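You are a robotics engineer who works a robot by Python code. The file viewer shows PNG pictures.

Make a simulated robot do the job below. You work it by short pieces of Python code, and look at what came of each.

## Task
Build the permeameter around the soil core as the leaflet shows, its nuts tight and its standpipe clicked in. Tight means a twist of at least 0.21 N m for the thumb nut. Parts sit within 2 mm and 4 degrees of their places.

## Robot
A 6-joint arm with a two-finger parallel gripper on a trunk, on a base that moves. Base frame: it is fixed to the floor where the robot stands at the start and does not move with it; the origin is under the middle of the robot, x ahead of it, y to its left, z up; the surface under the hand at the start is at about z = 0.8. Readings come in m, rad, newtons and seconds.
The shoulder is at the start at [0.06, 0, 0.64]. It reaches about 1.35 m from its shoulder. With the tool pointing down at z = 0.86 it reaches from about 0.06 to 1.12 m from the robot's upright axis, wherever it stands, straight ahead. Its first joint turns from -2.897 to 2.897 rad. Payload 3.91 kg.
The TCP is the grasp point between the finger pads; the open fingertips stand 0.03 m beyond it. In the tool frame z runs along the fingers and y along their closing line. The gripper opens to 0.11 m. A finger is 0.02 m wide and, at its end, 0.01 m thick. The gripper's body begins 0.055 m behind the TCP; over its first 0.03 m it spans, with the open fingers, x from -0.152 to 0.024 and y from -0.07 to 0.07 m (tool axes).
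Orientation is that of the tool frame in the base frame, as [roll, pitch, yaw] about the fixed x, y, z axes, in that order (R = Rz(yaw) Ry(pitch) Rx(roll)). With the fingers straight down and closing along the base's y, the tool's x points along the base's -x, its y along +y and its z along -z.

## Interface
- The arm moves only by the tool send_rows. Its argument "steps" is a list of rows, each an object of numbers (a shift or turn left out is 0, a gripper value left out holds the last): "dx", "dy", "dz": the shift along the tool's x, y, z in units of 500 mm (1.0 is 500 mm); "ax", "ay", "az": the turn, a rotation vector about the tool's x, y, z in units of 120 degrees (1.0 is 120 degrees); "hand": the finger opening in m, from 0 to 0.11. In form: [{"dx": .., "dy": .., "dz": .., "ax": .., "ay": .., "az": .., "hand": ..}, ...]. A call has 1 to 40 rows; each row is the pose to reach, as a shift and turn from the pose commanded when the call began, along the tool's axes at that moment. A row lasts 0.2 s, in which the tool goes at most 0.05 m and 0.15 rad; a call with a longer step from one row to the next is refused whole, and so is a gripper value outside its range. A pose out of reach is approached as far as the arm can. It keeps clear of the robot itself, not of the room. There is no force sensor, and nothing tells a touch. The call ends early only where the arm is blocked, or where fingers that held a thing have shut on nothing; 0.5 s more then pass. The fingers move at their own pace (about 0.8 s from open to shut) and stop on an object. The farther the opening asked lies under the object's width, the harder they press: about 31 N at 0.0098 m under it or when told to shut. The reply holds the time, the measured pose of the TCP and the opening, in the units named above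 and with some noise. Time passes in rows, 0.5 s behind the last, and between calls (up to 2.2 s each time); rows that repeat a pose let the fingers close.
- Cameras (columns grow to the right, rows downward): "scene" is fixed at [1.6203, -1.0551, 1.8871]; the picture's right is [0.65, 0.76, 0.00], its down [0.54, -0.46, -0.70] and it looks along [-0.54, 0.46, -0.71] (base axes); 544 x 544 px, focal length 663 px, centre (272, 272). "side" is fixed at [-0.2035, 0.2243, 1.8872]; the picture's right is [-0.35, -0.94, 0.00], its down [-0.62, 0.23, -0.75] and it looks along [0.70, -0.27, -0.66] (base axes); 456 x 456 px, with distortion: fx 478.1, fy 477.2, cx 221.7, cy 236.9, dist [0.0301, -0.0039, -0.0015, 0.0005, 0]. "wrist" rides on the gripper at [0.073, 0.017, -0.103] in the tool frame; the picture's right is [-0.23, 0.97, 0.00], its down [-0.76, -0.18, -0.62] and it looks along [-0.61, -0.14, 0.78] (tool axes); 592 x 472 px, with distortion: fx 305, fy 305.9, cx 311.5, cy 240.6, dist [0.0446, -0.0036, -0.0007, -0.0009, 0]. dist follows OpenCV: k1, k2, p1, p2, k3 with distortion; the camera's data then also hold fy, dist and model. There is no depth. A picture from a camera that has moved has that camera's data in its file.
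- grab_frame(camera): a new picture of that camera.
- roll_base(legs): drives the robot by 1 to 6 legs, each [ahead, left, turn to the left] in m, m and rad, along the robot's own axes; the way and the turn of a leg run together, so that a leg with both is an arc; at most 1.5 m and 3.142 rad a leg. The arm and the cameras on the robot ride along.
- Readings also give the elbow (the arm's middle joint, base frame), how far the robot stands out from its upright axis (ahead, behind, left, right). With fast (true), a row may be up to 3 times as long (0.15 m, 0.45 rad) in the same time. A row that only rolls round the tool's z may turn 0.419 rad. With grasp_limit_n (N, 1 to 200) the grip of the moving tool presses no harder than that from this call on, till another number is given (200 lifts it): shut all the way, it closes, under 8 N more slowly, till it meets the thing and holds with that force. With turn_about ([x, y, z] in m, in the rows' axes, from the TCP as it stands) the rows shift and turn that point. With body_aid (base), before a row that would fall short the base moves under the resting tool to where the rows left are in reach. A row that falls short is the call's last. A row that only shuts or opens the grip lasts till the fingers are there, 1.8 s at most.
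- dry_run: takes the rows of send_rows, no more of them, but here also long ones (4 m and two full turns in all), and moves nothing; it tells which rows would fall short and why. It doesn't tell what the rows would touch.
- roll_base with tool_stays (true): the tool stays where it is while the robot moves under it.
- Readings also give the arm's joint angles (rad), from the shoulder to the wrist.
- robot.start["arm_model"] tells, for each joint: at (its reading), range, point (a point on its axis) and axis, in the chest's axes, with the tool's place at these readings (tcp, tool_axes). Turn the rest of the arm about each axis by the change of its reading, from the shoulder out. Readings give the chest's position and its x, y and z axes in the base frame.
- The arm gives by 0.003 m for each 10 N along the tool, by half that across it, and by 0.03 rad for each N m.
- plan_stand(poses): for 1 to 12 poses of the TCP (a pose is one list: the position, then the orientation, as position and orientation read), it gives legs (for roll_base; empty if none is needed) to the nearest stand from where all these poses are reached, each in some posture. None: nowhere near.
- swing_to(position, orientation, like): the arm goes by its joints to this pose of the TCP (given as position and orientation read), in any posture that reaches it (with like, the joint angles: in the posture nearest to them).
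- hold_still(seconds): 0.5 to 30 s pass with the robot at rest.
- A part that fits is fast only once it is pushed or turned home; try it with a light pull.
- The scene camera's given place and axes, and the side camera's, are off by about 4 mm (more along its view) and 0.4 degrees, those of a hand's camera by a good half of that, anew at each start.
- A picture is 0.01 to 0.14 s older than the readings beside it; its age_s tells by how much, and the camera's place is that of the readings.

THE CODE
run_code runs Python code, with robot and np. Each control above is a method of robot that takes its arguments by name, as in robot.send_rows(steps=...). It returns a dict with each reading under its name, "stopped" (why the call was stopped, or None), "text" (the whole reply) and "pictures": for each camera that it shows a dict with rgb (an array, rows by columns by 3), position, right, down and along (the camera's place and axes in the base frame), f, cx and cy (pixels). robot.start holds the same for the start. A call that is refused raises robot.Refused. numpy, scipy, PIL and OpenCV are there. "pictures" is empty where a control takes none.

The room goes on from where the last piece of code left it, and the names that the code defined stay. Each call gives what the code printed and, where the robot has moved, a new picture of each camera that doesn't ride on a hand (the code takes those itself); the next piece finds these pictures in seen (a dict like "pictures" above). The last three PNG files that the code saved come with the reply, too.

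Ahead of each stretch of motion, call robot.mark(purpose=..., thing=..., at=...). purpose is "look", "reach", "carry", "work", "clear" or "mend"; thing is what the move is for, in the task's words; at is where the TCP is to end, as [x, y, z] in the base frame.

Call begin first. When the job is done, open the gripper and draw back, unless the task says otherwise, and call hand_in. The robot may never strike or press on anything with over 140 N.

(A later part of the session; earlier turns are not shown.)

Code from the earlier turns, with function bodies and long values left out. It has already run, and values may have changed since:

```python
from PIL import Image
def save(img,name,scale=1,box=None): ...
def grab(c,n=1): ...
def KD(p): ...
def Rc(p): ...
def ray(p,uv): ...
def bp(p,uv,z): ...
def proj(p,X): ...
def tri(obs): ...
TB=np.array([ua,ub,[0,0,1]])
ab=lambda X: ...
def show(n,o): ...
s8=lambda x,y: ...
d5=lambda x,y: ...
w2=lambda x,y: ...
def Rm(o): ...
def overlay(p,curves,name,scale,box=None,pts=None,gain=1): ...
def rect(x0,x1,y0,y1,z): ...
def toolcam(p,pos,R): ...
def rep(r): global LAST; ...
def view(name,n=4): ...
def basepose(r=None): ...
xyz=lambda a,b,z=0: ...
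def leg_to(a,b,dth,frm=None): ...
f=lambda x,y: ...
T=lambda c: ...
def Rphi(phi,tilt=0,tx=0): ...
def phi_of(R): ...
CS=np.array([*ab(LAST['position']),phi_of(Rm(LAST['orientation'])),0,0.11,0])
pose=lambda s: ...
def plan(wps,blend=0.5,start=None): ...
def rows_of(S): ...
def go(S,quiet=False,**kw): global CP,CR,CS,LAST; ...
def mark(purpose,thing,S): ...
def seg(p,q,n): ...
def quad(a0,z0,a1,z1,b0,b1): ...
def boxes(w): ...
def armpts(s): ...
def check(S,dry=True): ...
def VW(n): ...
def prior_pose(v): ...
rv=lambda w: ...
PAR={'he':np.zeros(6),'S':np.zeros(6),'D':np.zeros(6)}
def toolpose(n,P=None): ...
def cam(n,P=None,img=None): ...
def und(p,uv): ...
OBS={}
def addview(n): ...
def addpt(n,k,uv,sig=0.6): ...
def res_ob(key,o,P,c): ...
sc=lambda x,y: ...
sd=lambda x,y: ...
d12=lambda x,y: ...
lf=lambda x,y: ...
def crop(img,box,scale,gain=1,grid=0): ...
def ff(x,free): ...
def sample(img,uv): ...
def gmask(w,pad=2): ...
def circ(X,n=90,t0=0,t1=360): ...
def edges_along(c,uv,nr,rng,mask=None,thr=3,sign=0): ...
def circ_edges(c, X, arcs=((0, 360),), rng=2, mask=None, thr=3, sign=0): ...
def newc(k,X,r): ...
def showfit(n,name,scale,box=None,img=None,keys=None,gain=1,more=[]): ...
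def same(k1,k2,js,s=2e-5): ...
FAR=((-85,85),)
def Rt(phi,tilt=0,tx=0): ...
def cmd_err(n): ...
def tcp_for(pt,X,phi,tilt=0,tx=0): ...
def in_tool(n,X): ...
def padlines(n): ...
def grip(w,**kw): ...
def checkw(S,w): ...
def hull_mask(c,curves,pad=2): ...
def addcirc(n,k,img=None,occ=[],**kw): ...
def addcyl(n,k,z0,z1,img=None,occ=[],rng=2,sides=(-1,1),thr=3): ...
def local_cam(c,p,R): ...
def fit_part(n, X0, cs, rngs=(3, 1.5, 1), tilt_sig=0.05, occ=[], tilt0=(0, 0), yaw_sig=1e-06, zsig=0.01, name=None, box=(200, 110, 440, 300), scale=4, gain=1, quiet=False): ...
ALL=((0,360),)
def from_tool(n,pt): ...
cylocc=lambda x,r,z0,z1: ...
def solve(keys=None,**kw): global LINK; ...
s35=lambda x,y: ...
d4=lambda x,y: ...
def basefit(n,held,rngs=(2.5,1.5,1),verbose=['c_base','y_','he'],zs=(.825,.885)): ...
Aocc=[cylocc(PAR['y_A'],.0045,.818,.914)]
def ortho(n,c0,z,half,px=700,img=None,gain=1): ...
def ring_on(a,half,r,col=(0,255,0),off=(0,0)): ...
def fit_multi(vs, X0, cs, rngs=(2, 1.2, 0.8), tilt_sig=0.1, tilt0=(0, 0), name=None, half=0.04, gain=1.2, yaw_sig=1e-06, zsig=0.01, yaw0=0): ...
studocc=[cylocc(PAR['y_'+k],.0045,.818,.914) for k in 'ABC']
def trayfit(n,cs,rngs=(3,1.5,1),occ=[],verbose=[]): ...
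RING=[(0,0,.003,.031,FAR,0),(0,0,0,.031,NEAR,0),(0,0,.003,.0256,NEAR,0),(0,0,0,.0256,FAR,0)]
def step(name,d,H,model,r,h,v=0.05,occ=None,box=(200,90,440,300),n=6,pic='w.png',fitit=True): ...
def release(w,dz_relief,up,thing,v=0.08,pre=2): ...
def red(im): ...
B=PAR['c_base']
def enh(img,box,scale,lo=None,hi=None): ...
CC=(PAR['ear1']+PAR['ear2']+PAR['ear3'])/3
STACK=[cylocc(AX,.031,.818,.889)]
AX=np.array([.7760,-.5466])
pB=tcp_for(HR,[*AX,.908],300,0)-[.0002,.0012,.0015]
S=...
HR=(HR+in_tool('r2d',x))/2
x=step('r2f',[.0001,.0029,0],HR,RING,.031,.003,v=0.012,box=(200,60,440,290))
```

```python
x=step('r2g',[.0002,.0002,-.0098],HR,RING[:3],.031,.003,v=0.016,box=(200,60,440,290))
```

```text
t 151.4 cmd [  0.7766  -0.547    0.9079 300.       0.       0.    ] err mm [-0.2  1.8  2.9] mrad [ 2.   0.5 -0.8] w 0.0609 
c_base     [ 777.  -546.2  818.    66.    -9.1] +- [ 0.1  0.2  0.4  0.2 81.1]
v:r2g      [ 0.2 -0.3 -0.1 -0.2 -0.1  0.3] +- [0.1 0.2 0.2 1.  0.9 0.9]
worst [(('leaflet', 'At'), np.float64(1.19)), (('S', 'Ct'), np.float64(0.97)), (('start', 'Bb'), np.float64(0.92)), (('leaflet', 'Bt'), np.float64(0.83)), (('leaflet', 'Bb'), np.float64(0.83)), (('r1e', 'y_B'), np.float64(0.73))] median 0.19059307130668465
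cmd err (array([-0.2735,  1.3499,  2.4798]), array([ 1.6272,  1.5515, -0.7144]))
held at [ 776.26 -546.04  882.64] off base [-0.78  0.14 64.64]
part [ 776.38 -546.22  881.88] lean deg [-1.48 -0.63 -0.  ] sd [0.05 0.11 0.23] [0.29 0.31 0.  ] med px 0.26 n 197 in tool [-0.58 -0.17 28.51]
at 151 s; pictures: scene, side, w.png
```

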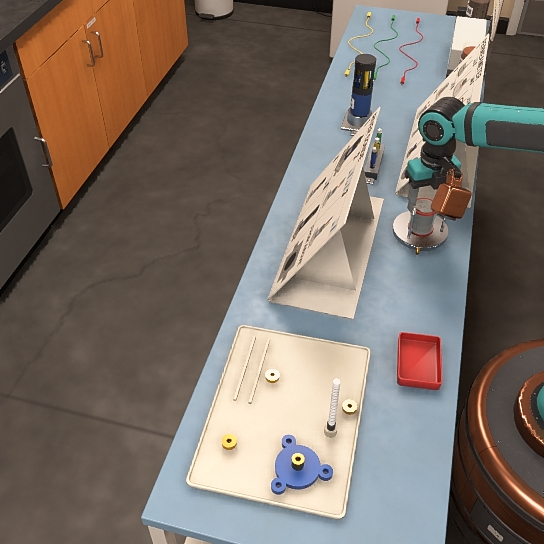

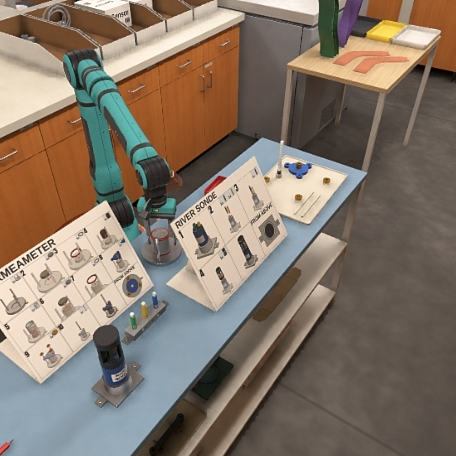

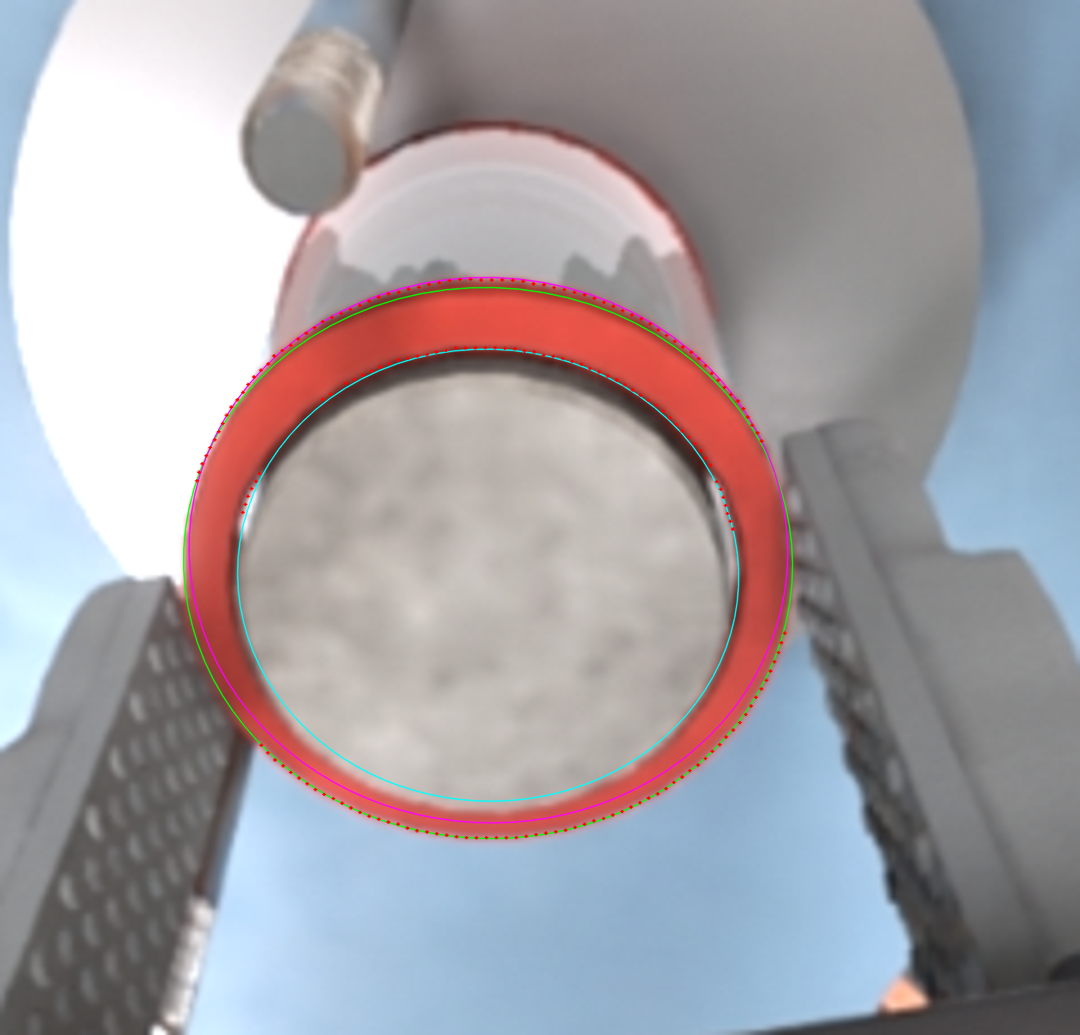

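```python
release(.072,.0015,.05,'upper O-ring',pre=2,v=0.1)
v=view('r2h',8);addview('r2h');v['S']=grab('scene',6)
basefit('r2h',STACK,verbose=['c_base'])
xr=fit_multi([('r2h',None,Aocc),('S',v['S'],studocc+[cylocc(AX,.025,.884,.889)])],[*AX,.882],RING[:3],name='o.png',half=.05)
pK=np.array([CC[0]-.0005,CC[1]-.003,.849])
S=plan([dict(z=0.975,v=0.12),dict(p=(0.765,-0.96,1.02),hand=0.05),dict(p=(0.665,-1.15,1.035),hand=.045),dict(p=pK+[0,0.0,.18],phi=301.5,hand=.042),dict(T=.1),dict(p=pK+[0,0,.04],v=0.16)]);check(S)
S2_=S[-1:].copy();S2_[:,2]-=.04;check(S2_,dry=False)
```

```text
t 153.2 cmd [  0.7766  -0.547    0.9579 300.       0.       0.072 ] err mm [0.9 0.4 0.6] mrad [ 1.4  1.5 -0.8] w 0.0722 
c_base     [ 777.  -546.2  818.1   66.    -3.9] +- [ 0.1  0.2  0.4  0.2 80.8]
v:r2h      [ 0.4  0.5  0.5  0.4 -0.5  0.2] +- [0.1 0.2 0.2 0.9 0.9 0.9]
worst [(('leaflet', 'At'), np.float64(1.21)), (('S', 'Ct'), np.float64(0.95)), (('start', 'Bb'), np.float64(0.93)), (('leaflet', 'Bt'), np.float64(0.83)), (('leaflet', 'Bb'), np.float64(0.82)), (('r1e', 'y_B'), np.float64(0.73))] median 0.18948271644248227
cmd err (array([0.4921, 1.1751, 0.7068]), array([ 1.3631,  2.1603, -0.4966]))
part [ 776.36 -546.53  881.09] off base [-0.66 -0.38 63.03] lean [-2.39 -0.89  0.  ] sd [0.05 0.09 0.26] [0.41 0.43 0.  ] med px 0.19 n 197 cost 22.9
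25 rows {'L2': (0.079, 'body', 8), 'L1': (0.071, 'cam', 0), 'pipe': (0.032, 'body', 24), 'studs': (0.021, 'fing+', 0), 'stack': (0.049, 'fing+', 0)} maxL 0.957 j6 [-145.  -82.] every row is in reach
1 rows {'L2': (0.242, 'forearm', 0), 'L1': (0.469, 'forearm', 0), 'pipe': (0.032, 'body', 0), 'studs': (0.445, 'forearm', 0), 'stack': (0.461, 'forearm', 0)} maxL 0.869 j6 [-82. -82.]
at 153 s; pictures: scene, side, o.png
```

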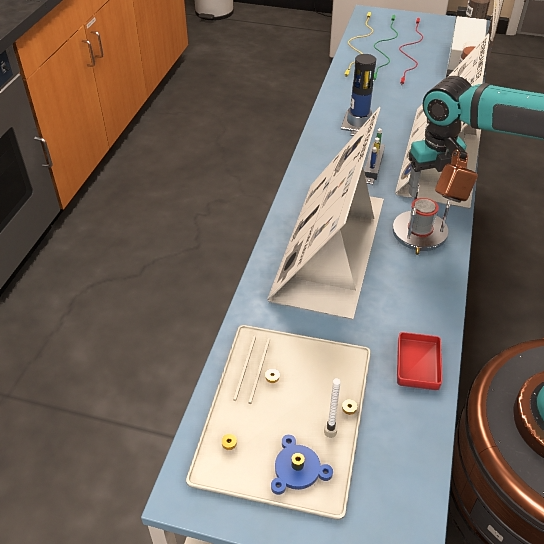

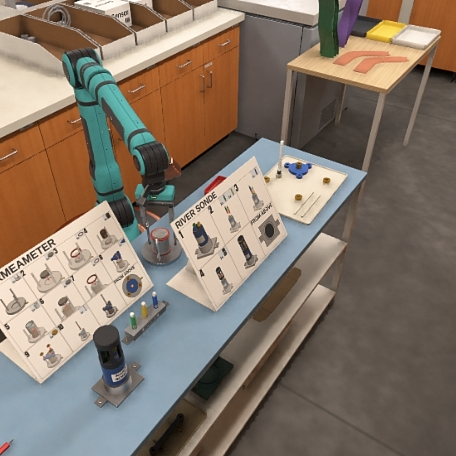

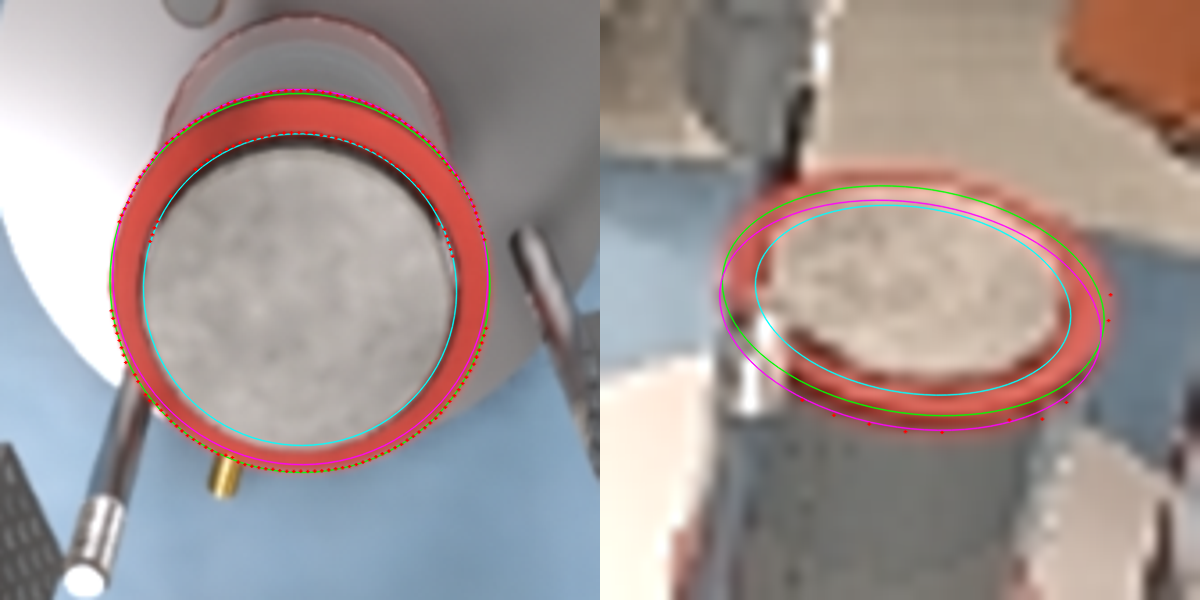

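```python
robot.mark(purpose='reach',thing='blue top cap',at=(pK@TB).tolist());go(S)
v=view('k1a',8);addview('k1a')
c=cam('k1a');print(cmd_err('k1a'))
ea=np.radians([1.5,121.5,241.5]);K0=CC+[-.0005,-.0015,0]
cs=[circ([*K0,.04]),circ([*K0[:2],.8085,.04]),circ([*K0[:2],.841,.011]),circ([*K0[:2],.841,.0045])]+[circ([K0[0]+.05*np.cos(t),K0[1]+.05*np.sin(t),K0[2],r]) for t in ea for r in(.0125,.0048)]
a=overlay(c,cs,None,4,(190,0,440,260));Image.fromarray(a).save('w.png')
save(v['img']['rgb'],'w2.png',2.4,(0,0,592,342))
```

```text
t 159.2 cmd [  0.627   -1.2345   0.889  301.5      0.       0.042 ] err mm [ 0.6  0.1 -1.3] mrad [-0.9 -2.4 -1. ] w 0.044 [-0.546, 0.298, 0.0, 1.531, 0.002, 1.311, -1.44]
(array([0.9995, 0.1114, 0.1099]), array([-1.2861, -3.0794, -0.8045]))
at 159 s; pictures: scene, side, w.png, w2.png
```

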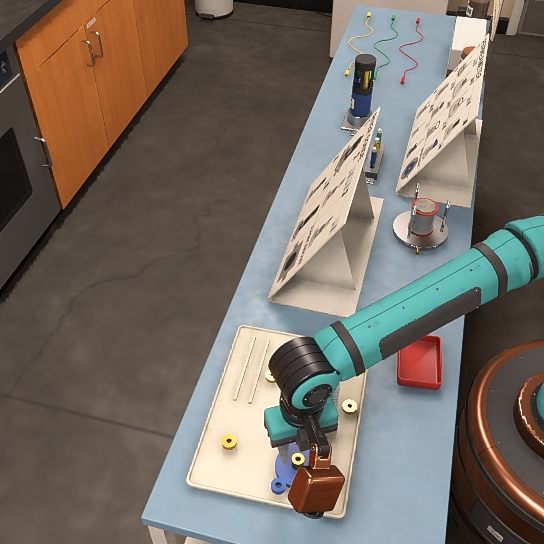

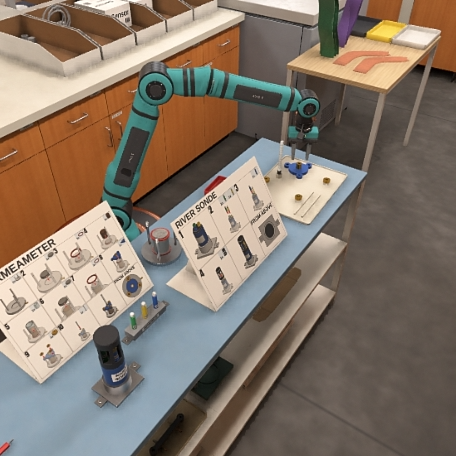

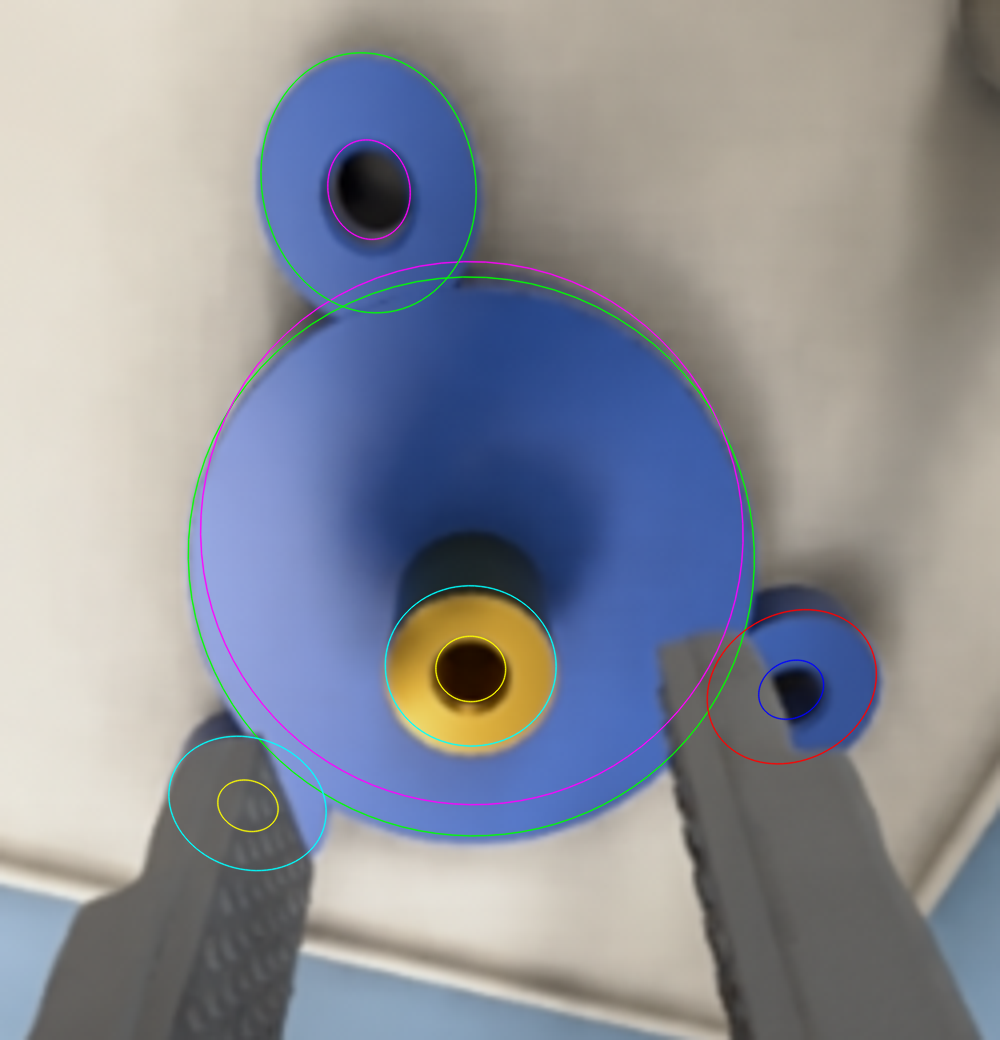

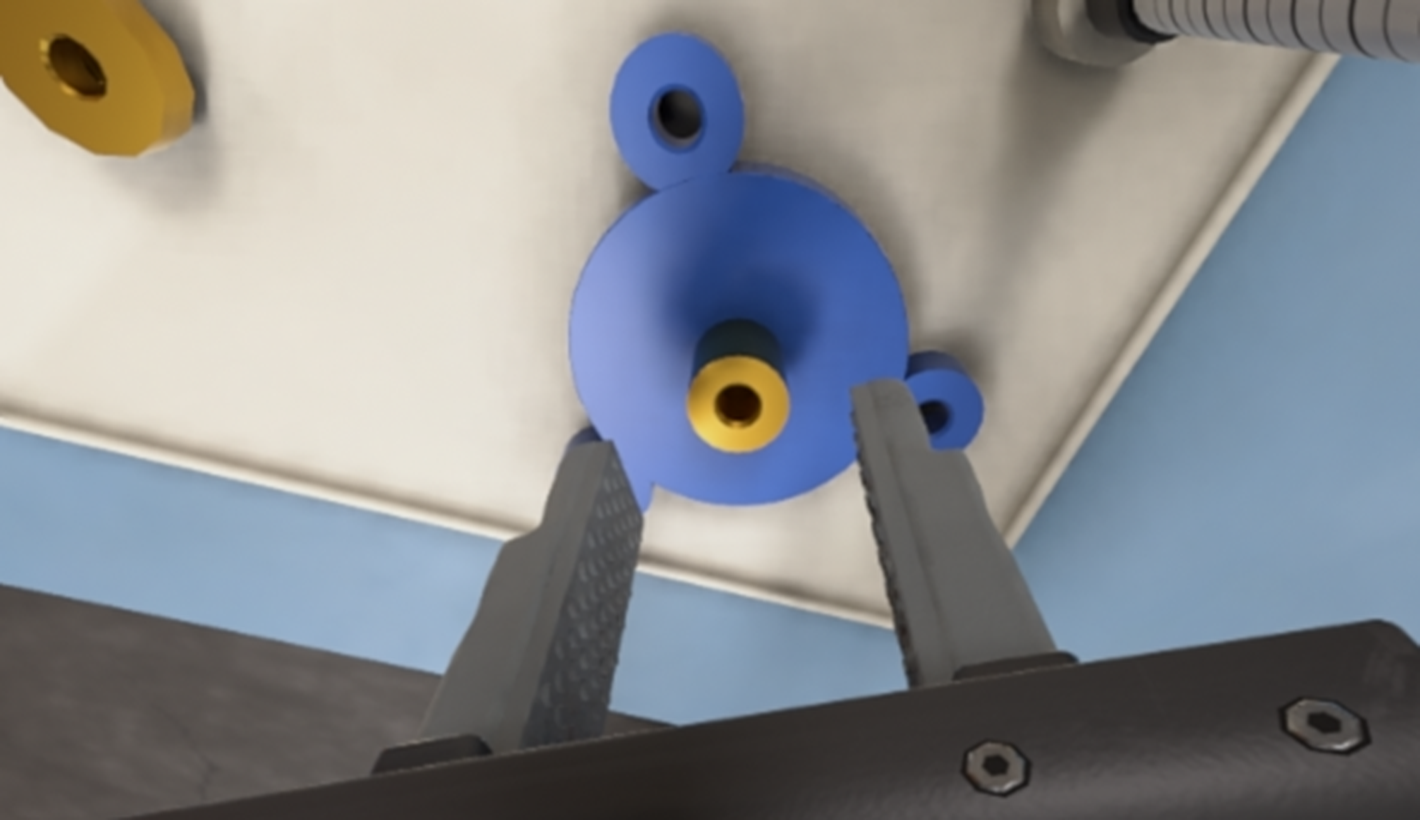

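```python
newc('c_cap',CC+[0,0,.002],.04);newc('c_cpl',[*CC[:2],.842],.011)
for i in(1,2,3):newc('c_e%d'%i,PAR['ear%d'%i]+[0,0,.002],.0127);same('c_cap','c_e%d'%i,(2,))
same('c_e1','c_e2',(3,));same('c_e1','c_e3',(3,));same('c_cap','c_cpl',(0,1))
for rng in(2.2,1.2):
    eo=[cylocc(PAR['c_e%d'%i],.013,.808,.82) for i in(1,2,3)];co=[cylocc(CC,.011,.82,.842)];do=[cylocc(CC,.04,.815,.82)];po=[cylocc(PAR['pipe'],.008,.81,.968)]
    for n in['drive3','s1b','s2a','s1a','r2a']:
        addcirc(n,'c_cap',arcs=FAR,rng=rng,occ=eo+co+po);addcirc(n,'c_cpl',rng=rng,occ=po)
        for i in(1,2,3):addcirc(n,'c_e%d'%i,arcs=FAR,rng=rng,occ=do+co+po)
    _=solve(it=2,verbose=['c_cap','c_cpl','c_e'] if rng<2 else False)
K0=PAR['c_cap'].copy();print([(np.linalg.norm((PAR['c_e%d'%i]-K0)[:2]),np.degrees(np.arctan2(*(PAR['c_e%d'%i]-K0)[1::-1]))) for i in(1,2,3)])
rd,re,rc,hc=K0[3],PAR['c_e1'][3],PAR['c_cpl'][3],PAR['c_cpl'][2]-K0[2]
def capmodel(a0):
    e=np.radians(a0+np.array([0,120,240]))
    return [(0,0,0,rd,((-25,45),(-135,-80),(95,160)),0),(0,0,hc,rc,ALL,0),(.05*np.cos(e[1]),.05*np.sin(e[1]),0,re,((60,300),),0),(.05*np.cos(e[0]),.05*np.sin(e[0]),0,re,((0,100),),0),(.05*np.cos(e[2]),.05*np.sin(e[2]),0,re,((-100,30),),0)]
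x=fit_part('k1a',K0[:3]+[0,-.0018,0],capmodel(1.5),yaw_sig=.05,tilt_sig=.003,name='w.png',box=(190,0,440,260));XK=x
t=in_tool('k1a',x);d=x[:3]-from_tool('k1a',[0,0,t[2]]);print(d)
```

```text
c_cap      [  627.7 -1231.5   819.8    39.7   -14.2] +- [  0.2   0.2   0.3   0.2 148.9]
c_cpl      [  627.7 -1231.5   841.7    10.8    -5.3] +- [  0.2   0.2   0.3   0.1 127.1]
c_e1       [  601.7 -1189.    819.9    12.8   -16.8] +- [  0.2   0.2   0.3   0.1 104.7]
c_e2       [  677.6 -1230.2   819.8    12.8    -8.4] +- [  0.3   0.3   0.3   0.1 147.9]
c_e3       [  603.8 -1275.5   819.9    12.8   -62.3] +- [  0.2   0.3   0.3   0.1 106. ]
worst [(('leaflet', 'At'), np.float64(1.21)), (('S', 'Ct'), np.float64(0.95)), (('start', 'Bb'), np.float64(0.93)), (('leaflet', 'Bt'), np.float64(0.8)), (('leaflet', 'Bb'), np.float64(0.78)), (('r1e', 'y_B'), np.float64(0.73))] median 0.18666723080233022
[(np.float64(0.049818343740320216), np.float64(121.46043457265309)), (np.float64(0.04992615799840708), np.float64(1.4669262960483134)), (np.float64(0.050074685467398405), np.float64(-118.43177549095005))]
part [  627.1  -1233.32   820.64] lean deg [ 0.04  0.14 -0.3 ] sd [0.04 0.05 0.13] [0.11 0.11 0.07] med px 0.20 n 248 in tool [ 1.53 -0.34 68.46]
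[-0.0011  0.0011 -0.    ]
at 159 s; pictures: w.png
```

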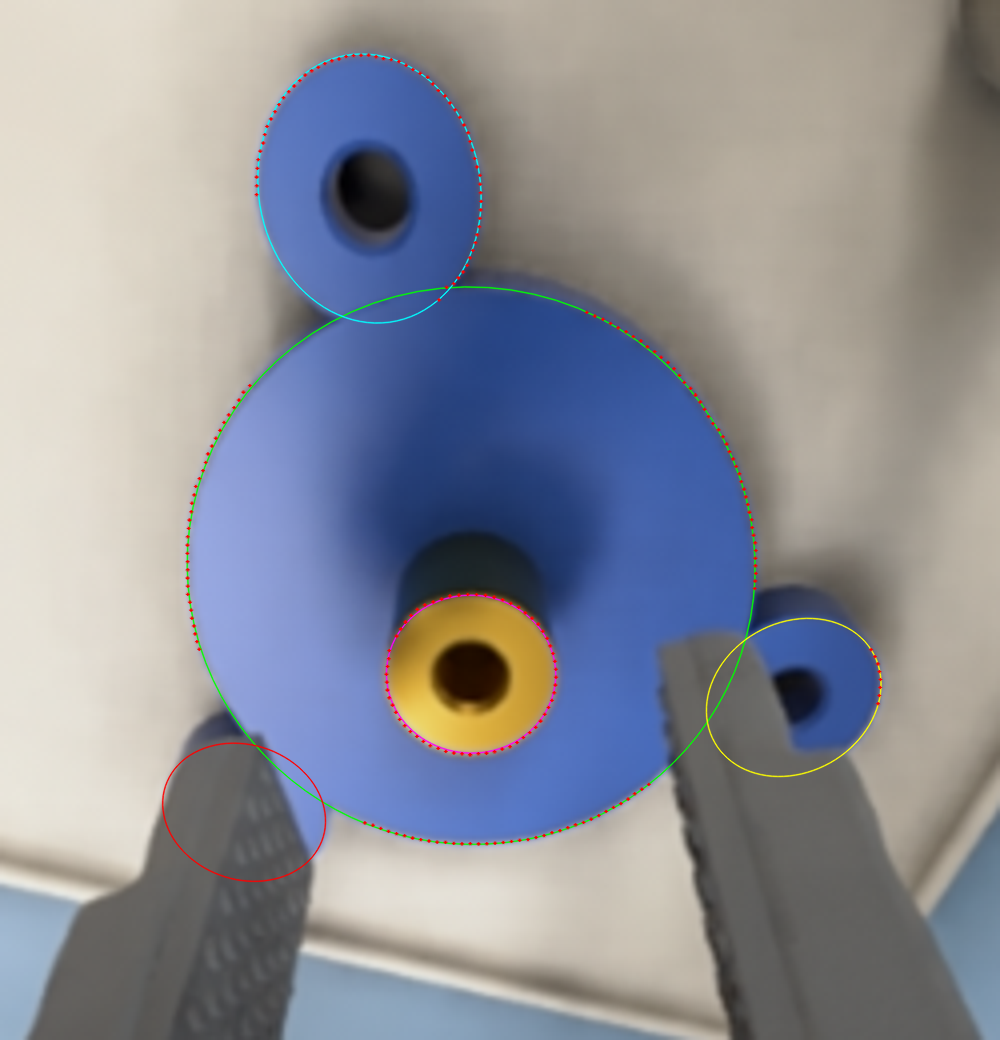

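```python
rd,re,rc=.0399,.0129,.0109
S=plan([dict(p=(XK[0]-.0008,XK[1]-.0008,CS[2]-.02),v=0.08,hand=.038),dict(z=CS[2]-.0378,v=0.05)],blend=0.3);S=np.r_[S,S[-1:],S[-1:]];S[-1,5]=0;go(S,grasp_limit_n=28)
robot.mark(purpose='carry',thing='blue top cap',at=xyz(B[0],B[1],0.93).tolist())
S=plan([dict(z=CS[2]+.02,v=0.06)],blend=0.3);go(S)
v=view('k1b',8);addview('k1b')
x=fit_part('k1b',from_tool('k1b',[0,0,.031]),capmodel(1.3),yaw_sig=.05,name='w.png',box=(170,30,460,310));HK=in_tool('k1b',x)
RK=toolpose('k1b')[1].T@rv([x[3],x[4],0])@rv([0,0,x[5]+np.radians(1.3)])
B=PAR['c_base'];print([(np.linalg.norm((PAR['y_'+k]-B)[:2]),np.degrees(np.arctan2(*(PAR['y_'+k]-B)[1::-1]))) for k in 'CAB'])
```

```text
t 161.5 cmd [  0.6263  -1.2341   0.8512 301.5      0.       0.    ] err mm [1.  1.5 0.5] mrad [-0.3  0.5 -1. ] w 0.021 [-0.545, 0.311, 0.0, 1.583, -0.002, 1.244, -1.44]
t 162.7 cmd [  0.6263  -1.2341   0.8712 301.5      0.       0.    ] err mm [1.4 0.3 0.6] mrad [ 2.5 -0.3 -1. ] w 0.021 [-0.545, 0.304, 0.0, 1.555, -0.002, 1.278, -1.44]
part [  627.11 -1233.93   839.52] lean deg [0.39 0.14 0.05] sd [0.03 0.03 0.08] [0.13 0.12 0.05] med px 0.10 n 248 in tool [-1.2  -0.22 31.73]
[(np.float64(0.050313218765306186), np.float64(0.703321889397304)), (np.float64(0.05013108840348651), np.float64(120.67975701995641)), (np.float64(0.04930762099116584), np.float64(-119.63442033644621))]
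at 163 s; pictures: scene, side, w.png
```

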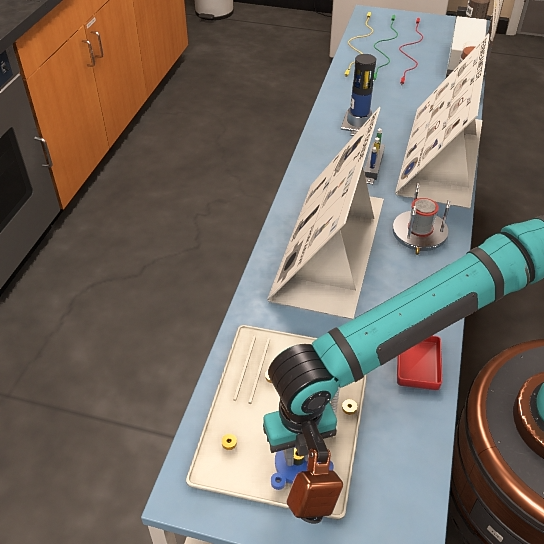

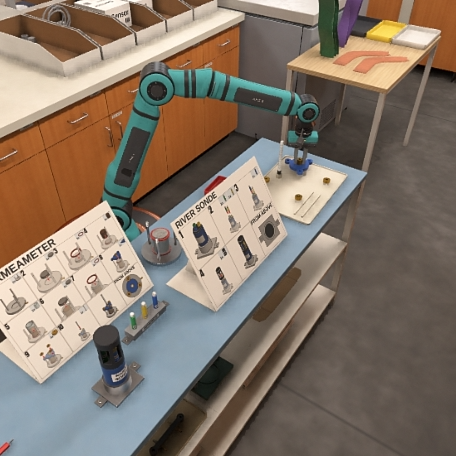

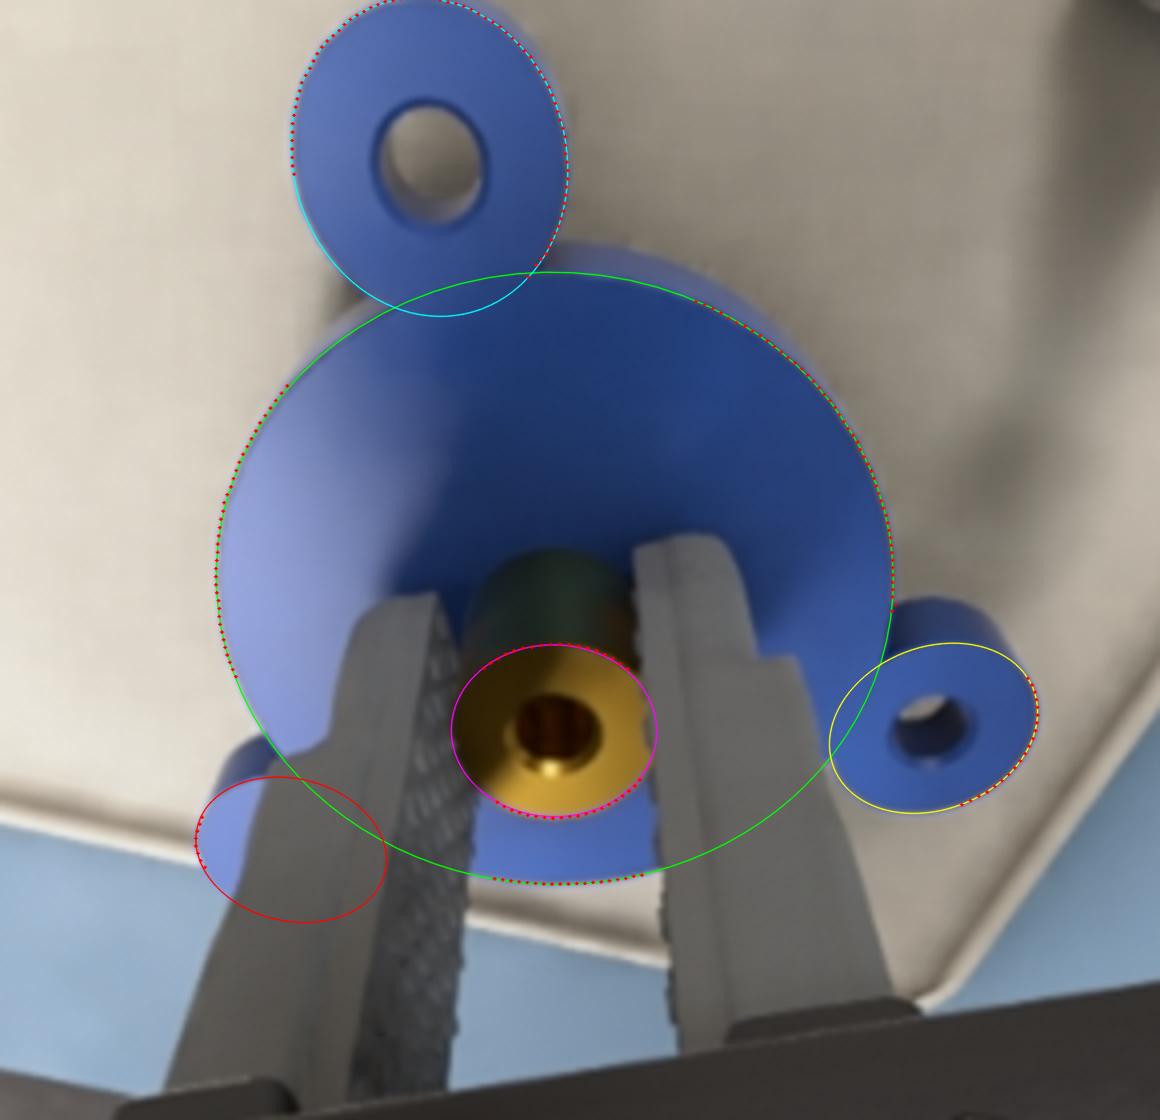

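```python
pB=tcp_for(HK,[B[0],B[1],.938],300.7,0)-[0,.0012,.0012]
S=plan([dict(z=1.04,v=0.2),dict(T=0.15),dict(p=(0.68,-1.12,1.045)),dict(p=(0.77,-0.93,1.03)),dict(p=(pB[0],pB[1]-.04,.995),phi=300.7),dict(p=(pB[0],pB[1],.988),v=.1),dict(p=pB,v=0.04)]);checkw(S,.022);go(S)
def capocc(x):
    e=np.radians(.6+np.array([0,120,240]))
    return [cylocc(x,.04,x[2]-.012,x[2])]+[cylocc([x[0]+.05*np.cos(t),x[1]+.05*np.sin(t)],.013,x[2]-.012,x[2]) for t in e]
def capview(name,pic='w.png'):
    v=view(name,8);addview(name);v['S']=grab('scene',6);x=from_tool(name,HK);occ=capocc(x)+STACK
    for rng in(2.5,1.5,1):
        addcirc(name,'c_base',occ=occ+studocc,rng=rng);_=solve(it=2,verbose=['v:'+name] if rng==1 else False)
    print(cmd_err(name),(name,'c_base') in OBS and len(OBS[(name,'c_base')]['uv']))
    x=fit_part(name,from_tool(name,HK),capmodel(0.6),yaw_sig=.05,rngs=(1.5,1));print('off',(x[:3]-PAR['c_base'][:3])*1000)
    e=np.radians(.6+np.array([0,120,240]))+x[5]
    showfit(name,pic,4,(170,20,460,310),keys=['c_base','c_At'],more=[circ([x[0]+.05*np.cos(e[1]),x[1]+.05*np.sin(e[1]),x[2]-.011,.0045])],gain=1.2)
    return x
x=capview('k1c')
```

```text
28 rows {'L2': (0.084, 'body', 16), 'L1': (0.073, 'body', 27), 'pipe': (0.031, 'body', 0), 'studs': (0.033, 'fing-', 27), 'stack': (0.057, 'fing+', 27)} maxL 0.965 j6 [-146.  -82.] every row is in reach
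t 169.4 cmd [  0.7766  -0.5462   0.9685 300.7      0.       0.    ] err mm [0.8 1.3 1.6] mrad [-1.8  3.1 -1. ] w 0.021 [0.576, -0.176, 0.0, 1.932, 0.003, 1.381, -2.548]
v:k1c      [-0.9  0.1  0.3  0.1  0.9 -0. ] +- [0.2 0.2 0.3 0.9 0.9 1. ]
worst [(('leaflet', 'At'), np.float64(1.21)), (('S', 'Ct'), np.float64(0.95)), (('start', 'Bb'), np.float64(0.93)), (('leaflet', 'Bt'), np.float64(0.8)), (('leaflet', 'Bb'), np.float64(0.79)), (('r1e', 'y_B'), np.float64(0.73))] median 0.1862767404794817
(array([-0.4478,  2.0266,  1.165 ]), array([-1.4483,  3.9802, -1.01  ])) 45
part [ 776.45 -545.24  938.15] lean deg [ 0.19  0.33 -0.14] sd [0.03 0.04 0.08] [0.13 0.13 0.06] med px 0.18 n 222 in tool [-1.06 -0.14 31.55]
off [ -0.5973   0.921  120.0525]
at 169 s; pictures: scene, side, w.png
```

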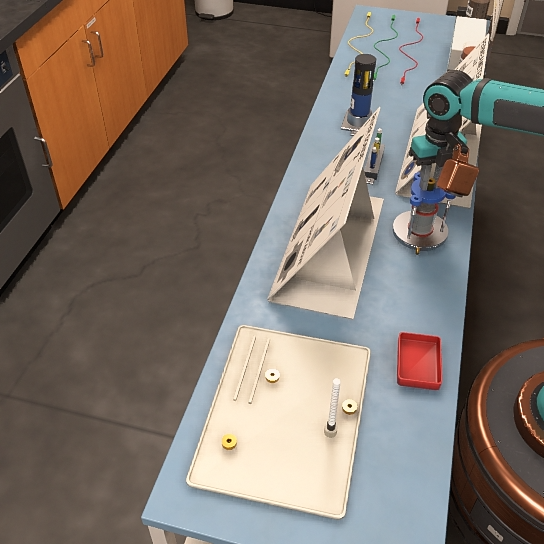

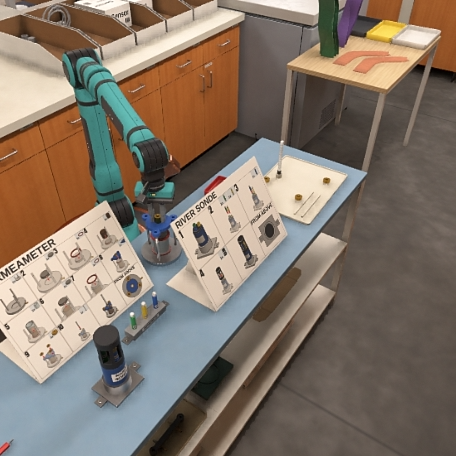

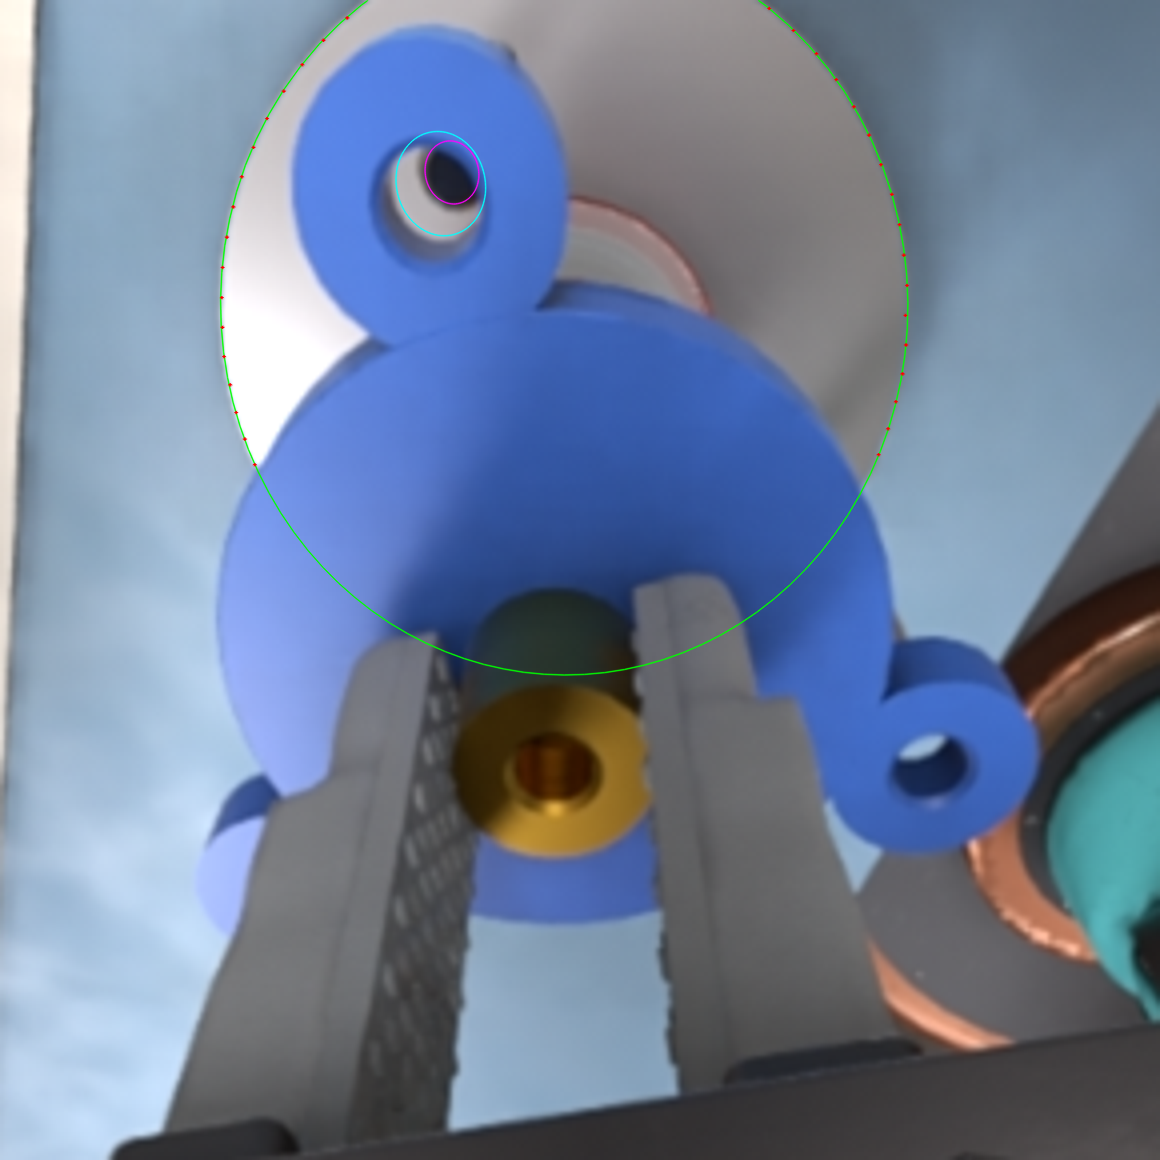

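```python
S=plan([dict(p=CS[:3]+[.0005,-.0003,-.0105],phi=300.8,v=0.025)],blend=0.3);go(S)
x=capview('k1d');d=(PAR['c_base']-x[:5])[:2]
if np.linalg.norm(d)<.001:
    S=plan([dict(p=CS[:3]+[d[0]*.8,d[1]*.8,-.002],v=0.012),dict(z=CS[2]-.007,v=.012)],blend=0.3);go(S)
    x=capview('k1e','w2.png')
```

```text
t 170.6 cmd [  0.7771  -0.5465   0.958  300.8      0.       0.    ] err mm [-0.5  1.6  1.6] mrad [-1.8  3.1 -2.8] w 0.021 [0.576, -0.175, 0.0, 1.951, 0.003, 1.361, -2.548]
v:k1d      [-0.7  0.   0.1  0.1  0.7 -0. ] +- [0.2 0.2 0.3 0.9 0.9 1. ]
worst [(('leaflet', 'At'), np.float64(1.21)), (('S', 'Ct'), np.float64(0.95)), (('start', 'Bb'), np.float64(0.93)), (('leaflet', 'Bt'), np.float64(0.81)), (('leaflet', 'Bb'), np.float64(0.8)), (('r1e', 'y_B'), np.float64(0.73))] median 0.18585388796818264
(array([-0.5729,  1.6136,  1.4193]), array([-2.3025,  4.1326, -2.2185])) 43
part [ 776.83 -545.99  927.89] lean deg [ 0.16  0.31 -0.13] sd [0.03 0.04 0.08] [0.13 0.14 0.06] med px 0.18 n 218 in tool [-1.07 -0.15 31.56]
off [ -0.2506   0.1702 109.8004]
t 171.8 cmd [  0.7773  -0.5467   0.951  300.8      0.       0.    ] err mm [0.  1.1 1.3] mrad [-1.8  3.1 -2.8] w 0.021 [0.574, -0.175, 0.0, 1.963, 0.003, 1.349, -2.546]
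v:k1e      [-0.3  0.3  0.4  0.3  0.3 -0. ] +- [0.2 0.2 0.3 0.9 0.9 1. ]
worst [(('leaflet', 'At'), np.float64(1.22)), (('S', 'Ct'), np.float64(0.94)), (('start', 'Bb'), np.float64(0.93)), (('leaflet', 'Bt'), np.float64(0.81)), (('leaflet', 'Bb'), np.float64(0.8)), (('r1e', 'y_B'), np.float64(0.73))] median 0.18638154186122946
(array([-0.3208,  1.1888,  1.3692]), array([-2.0313,  3.8177, -2.1491])) 42
part [ 777.3  -546.54  920.84] lean deg [ 0.16  0.33 -0.12] sd [0.03 0.04 0.08] [0.13 0.13 0.06] med px 0.16 n 221 in tool [-1.08 -0.14 31.57]
off [  0.2183  -0.3874 102.7234]
at 172 s; pictures: scene, side, w.png, w2.png
```

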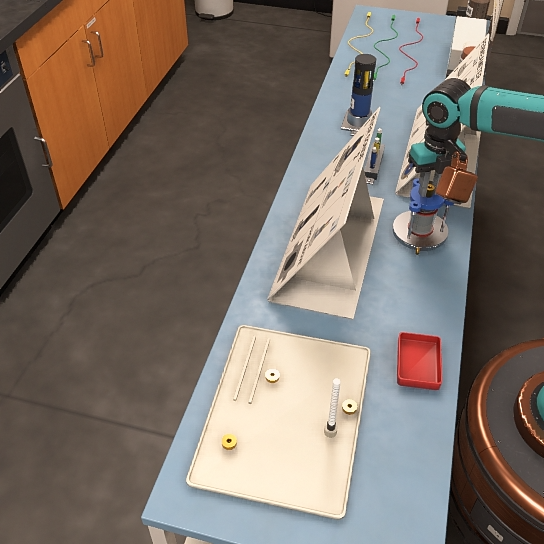

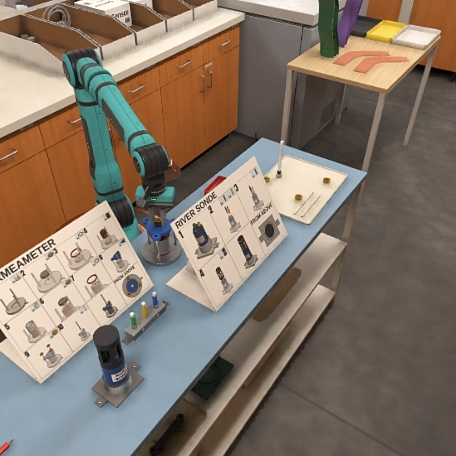

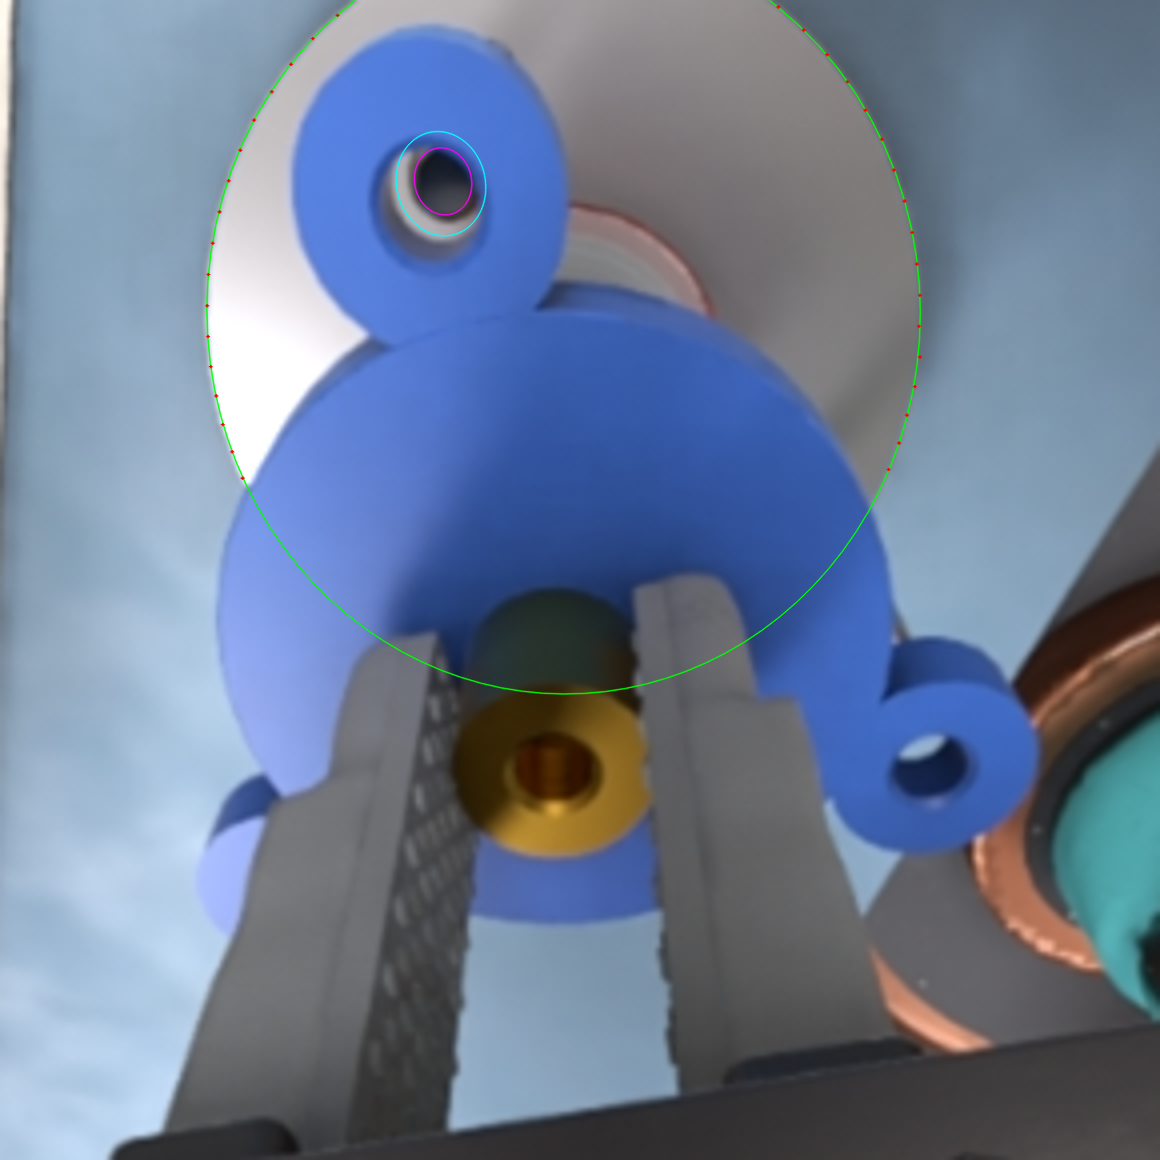

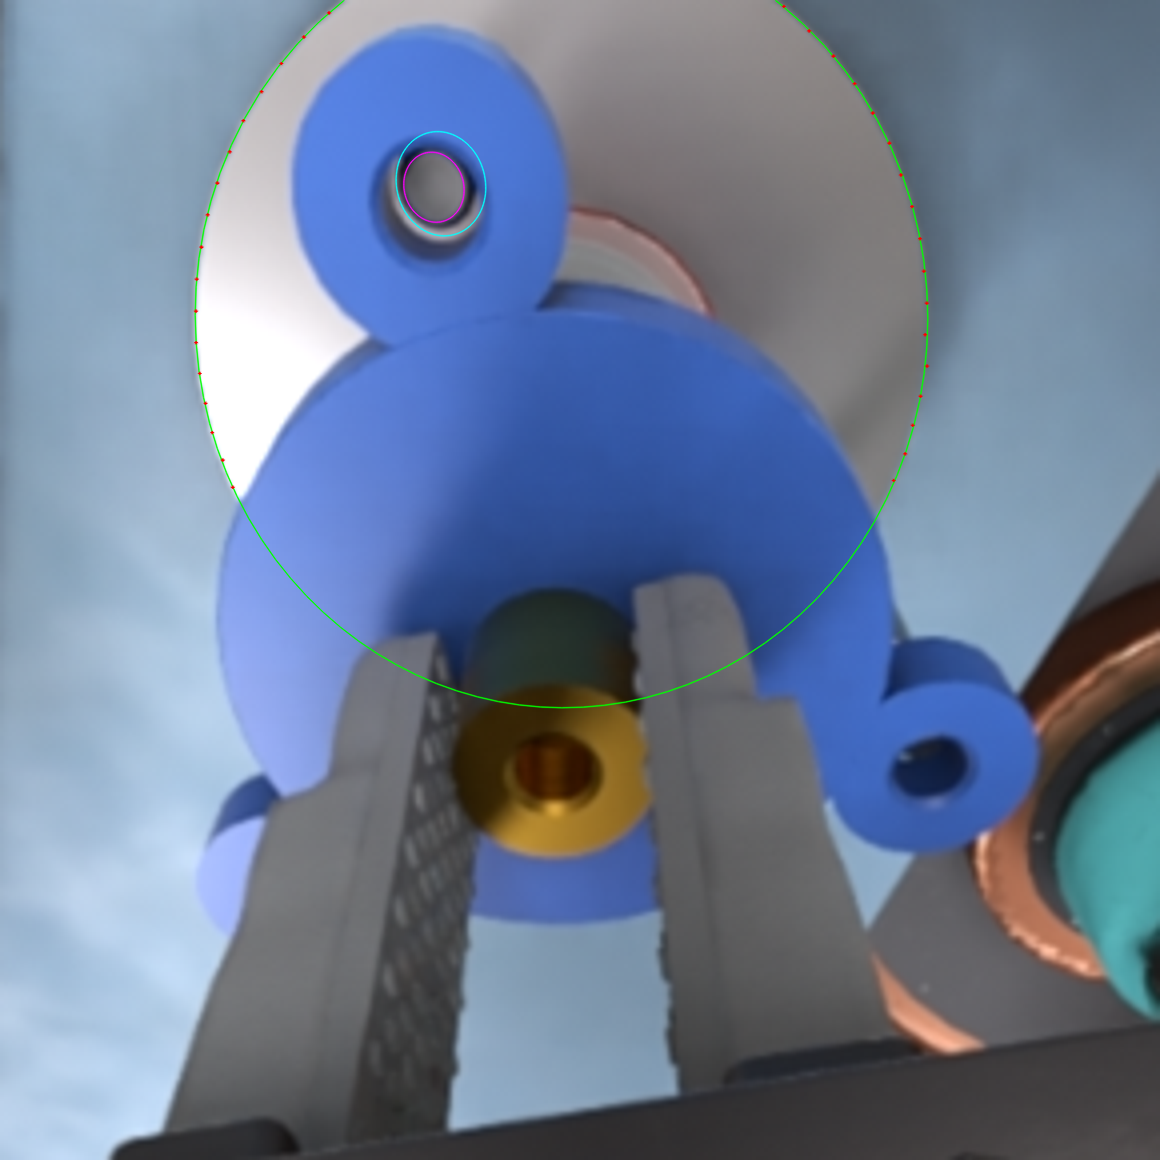

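```python
S=plan([dict(p=CS[:3]+[-.0006,.0001,-.016],v=0.03),dict(z=CS[2]-.0225,v=.012)],blend=0.3);go(S)
x=capview('k1f')
save(VW('k1f')['S']['rgb'],'c.png',10,(380,160,470,260))
```

```text
t 173.5 cmd [  0.7767  -0.5466   0.9285 300.8      0.       0.    ] err mm [0.3 1.  1.4] mrad [-1.8  3.1 -2.8] w 0.021 [0.574, -0.168, 0.0, 1.997, 0.003, 1.307, -2.546]
v:k1f      [-0.6  0.   0.2  0.   0.4 -0. ] +- [0.1 0.1 0.2 1.  1.  1. ]
worst [(('leaflet', 'At'), np.float64(1.22)), (('S', 'Ct'), np.float64(0.94)), (('start', 'Bb'), np.float64(0.93)), (('leaflet', 'Bt'), np.float64(0.82)), (('leaflet', 'Bb'), np.float64(0.81)), (('r1e', 'y_B'), np.float64(0.73))] median 0.18595051114578648
(array([-0.3766,  1.225 ,  2.0563]), array([-2.0063,  3.6803, -1.978 ])) 46
part [ 776.68 -546.44  898.97] lean deg [ 0.1   0.38 -0.1 ] sd [0.03 0.04 0.08] [0.13 0.16 0.06] med px 0.14 n 221 in tool [-1.13 -0.13 31.62]
off [-0.42   -0.2936 80.8526]
at 174 s; pictures: scene, side, w.png, c.png
```

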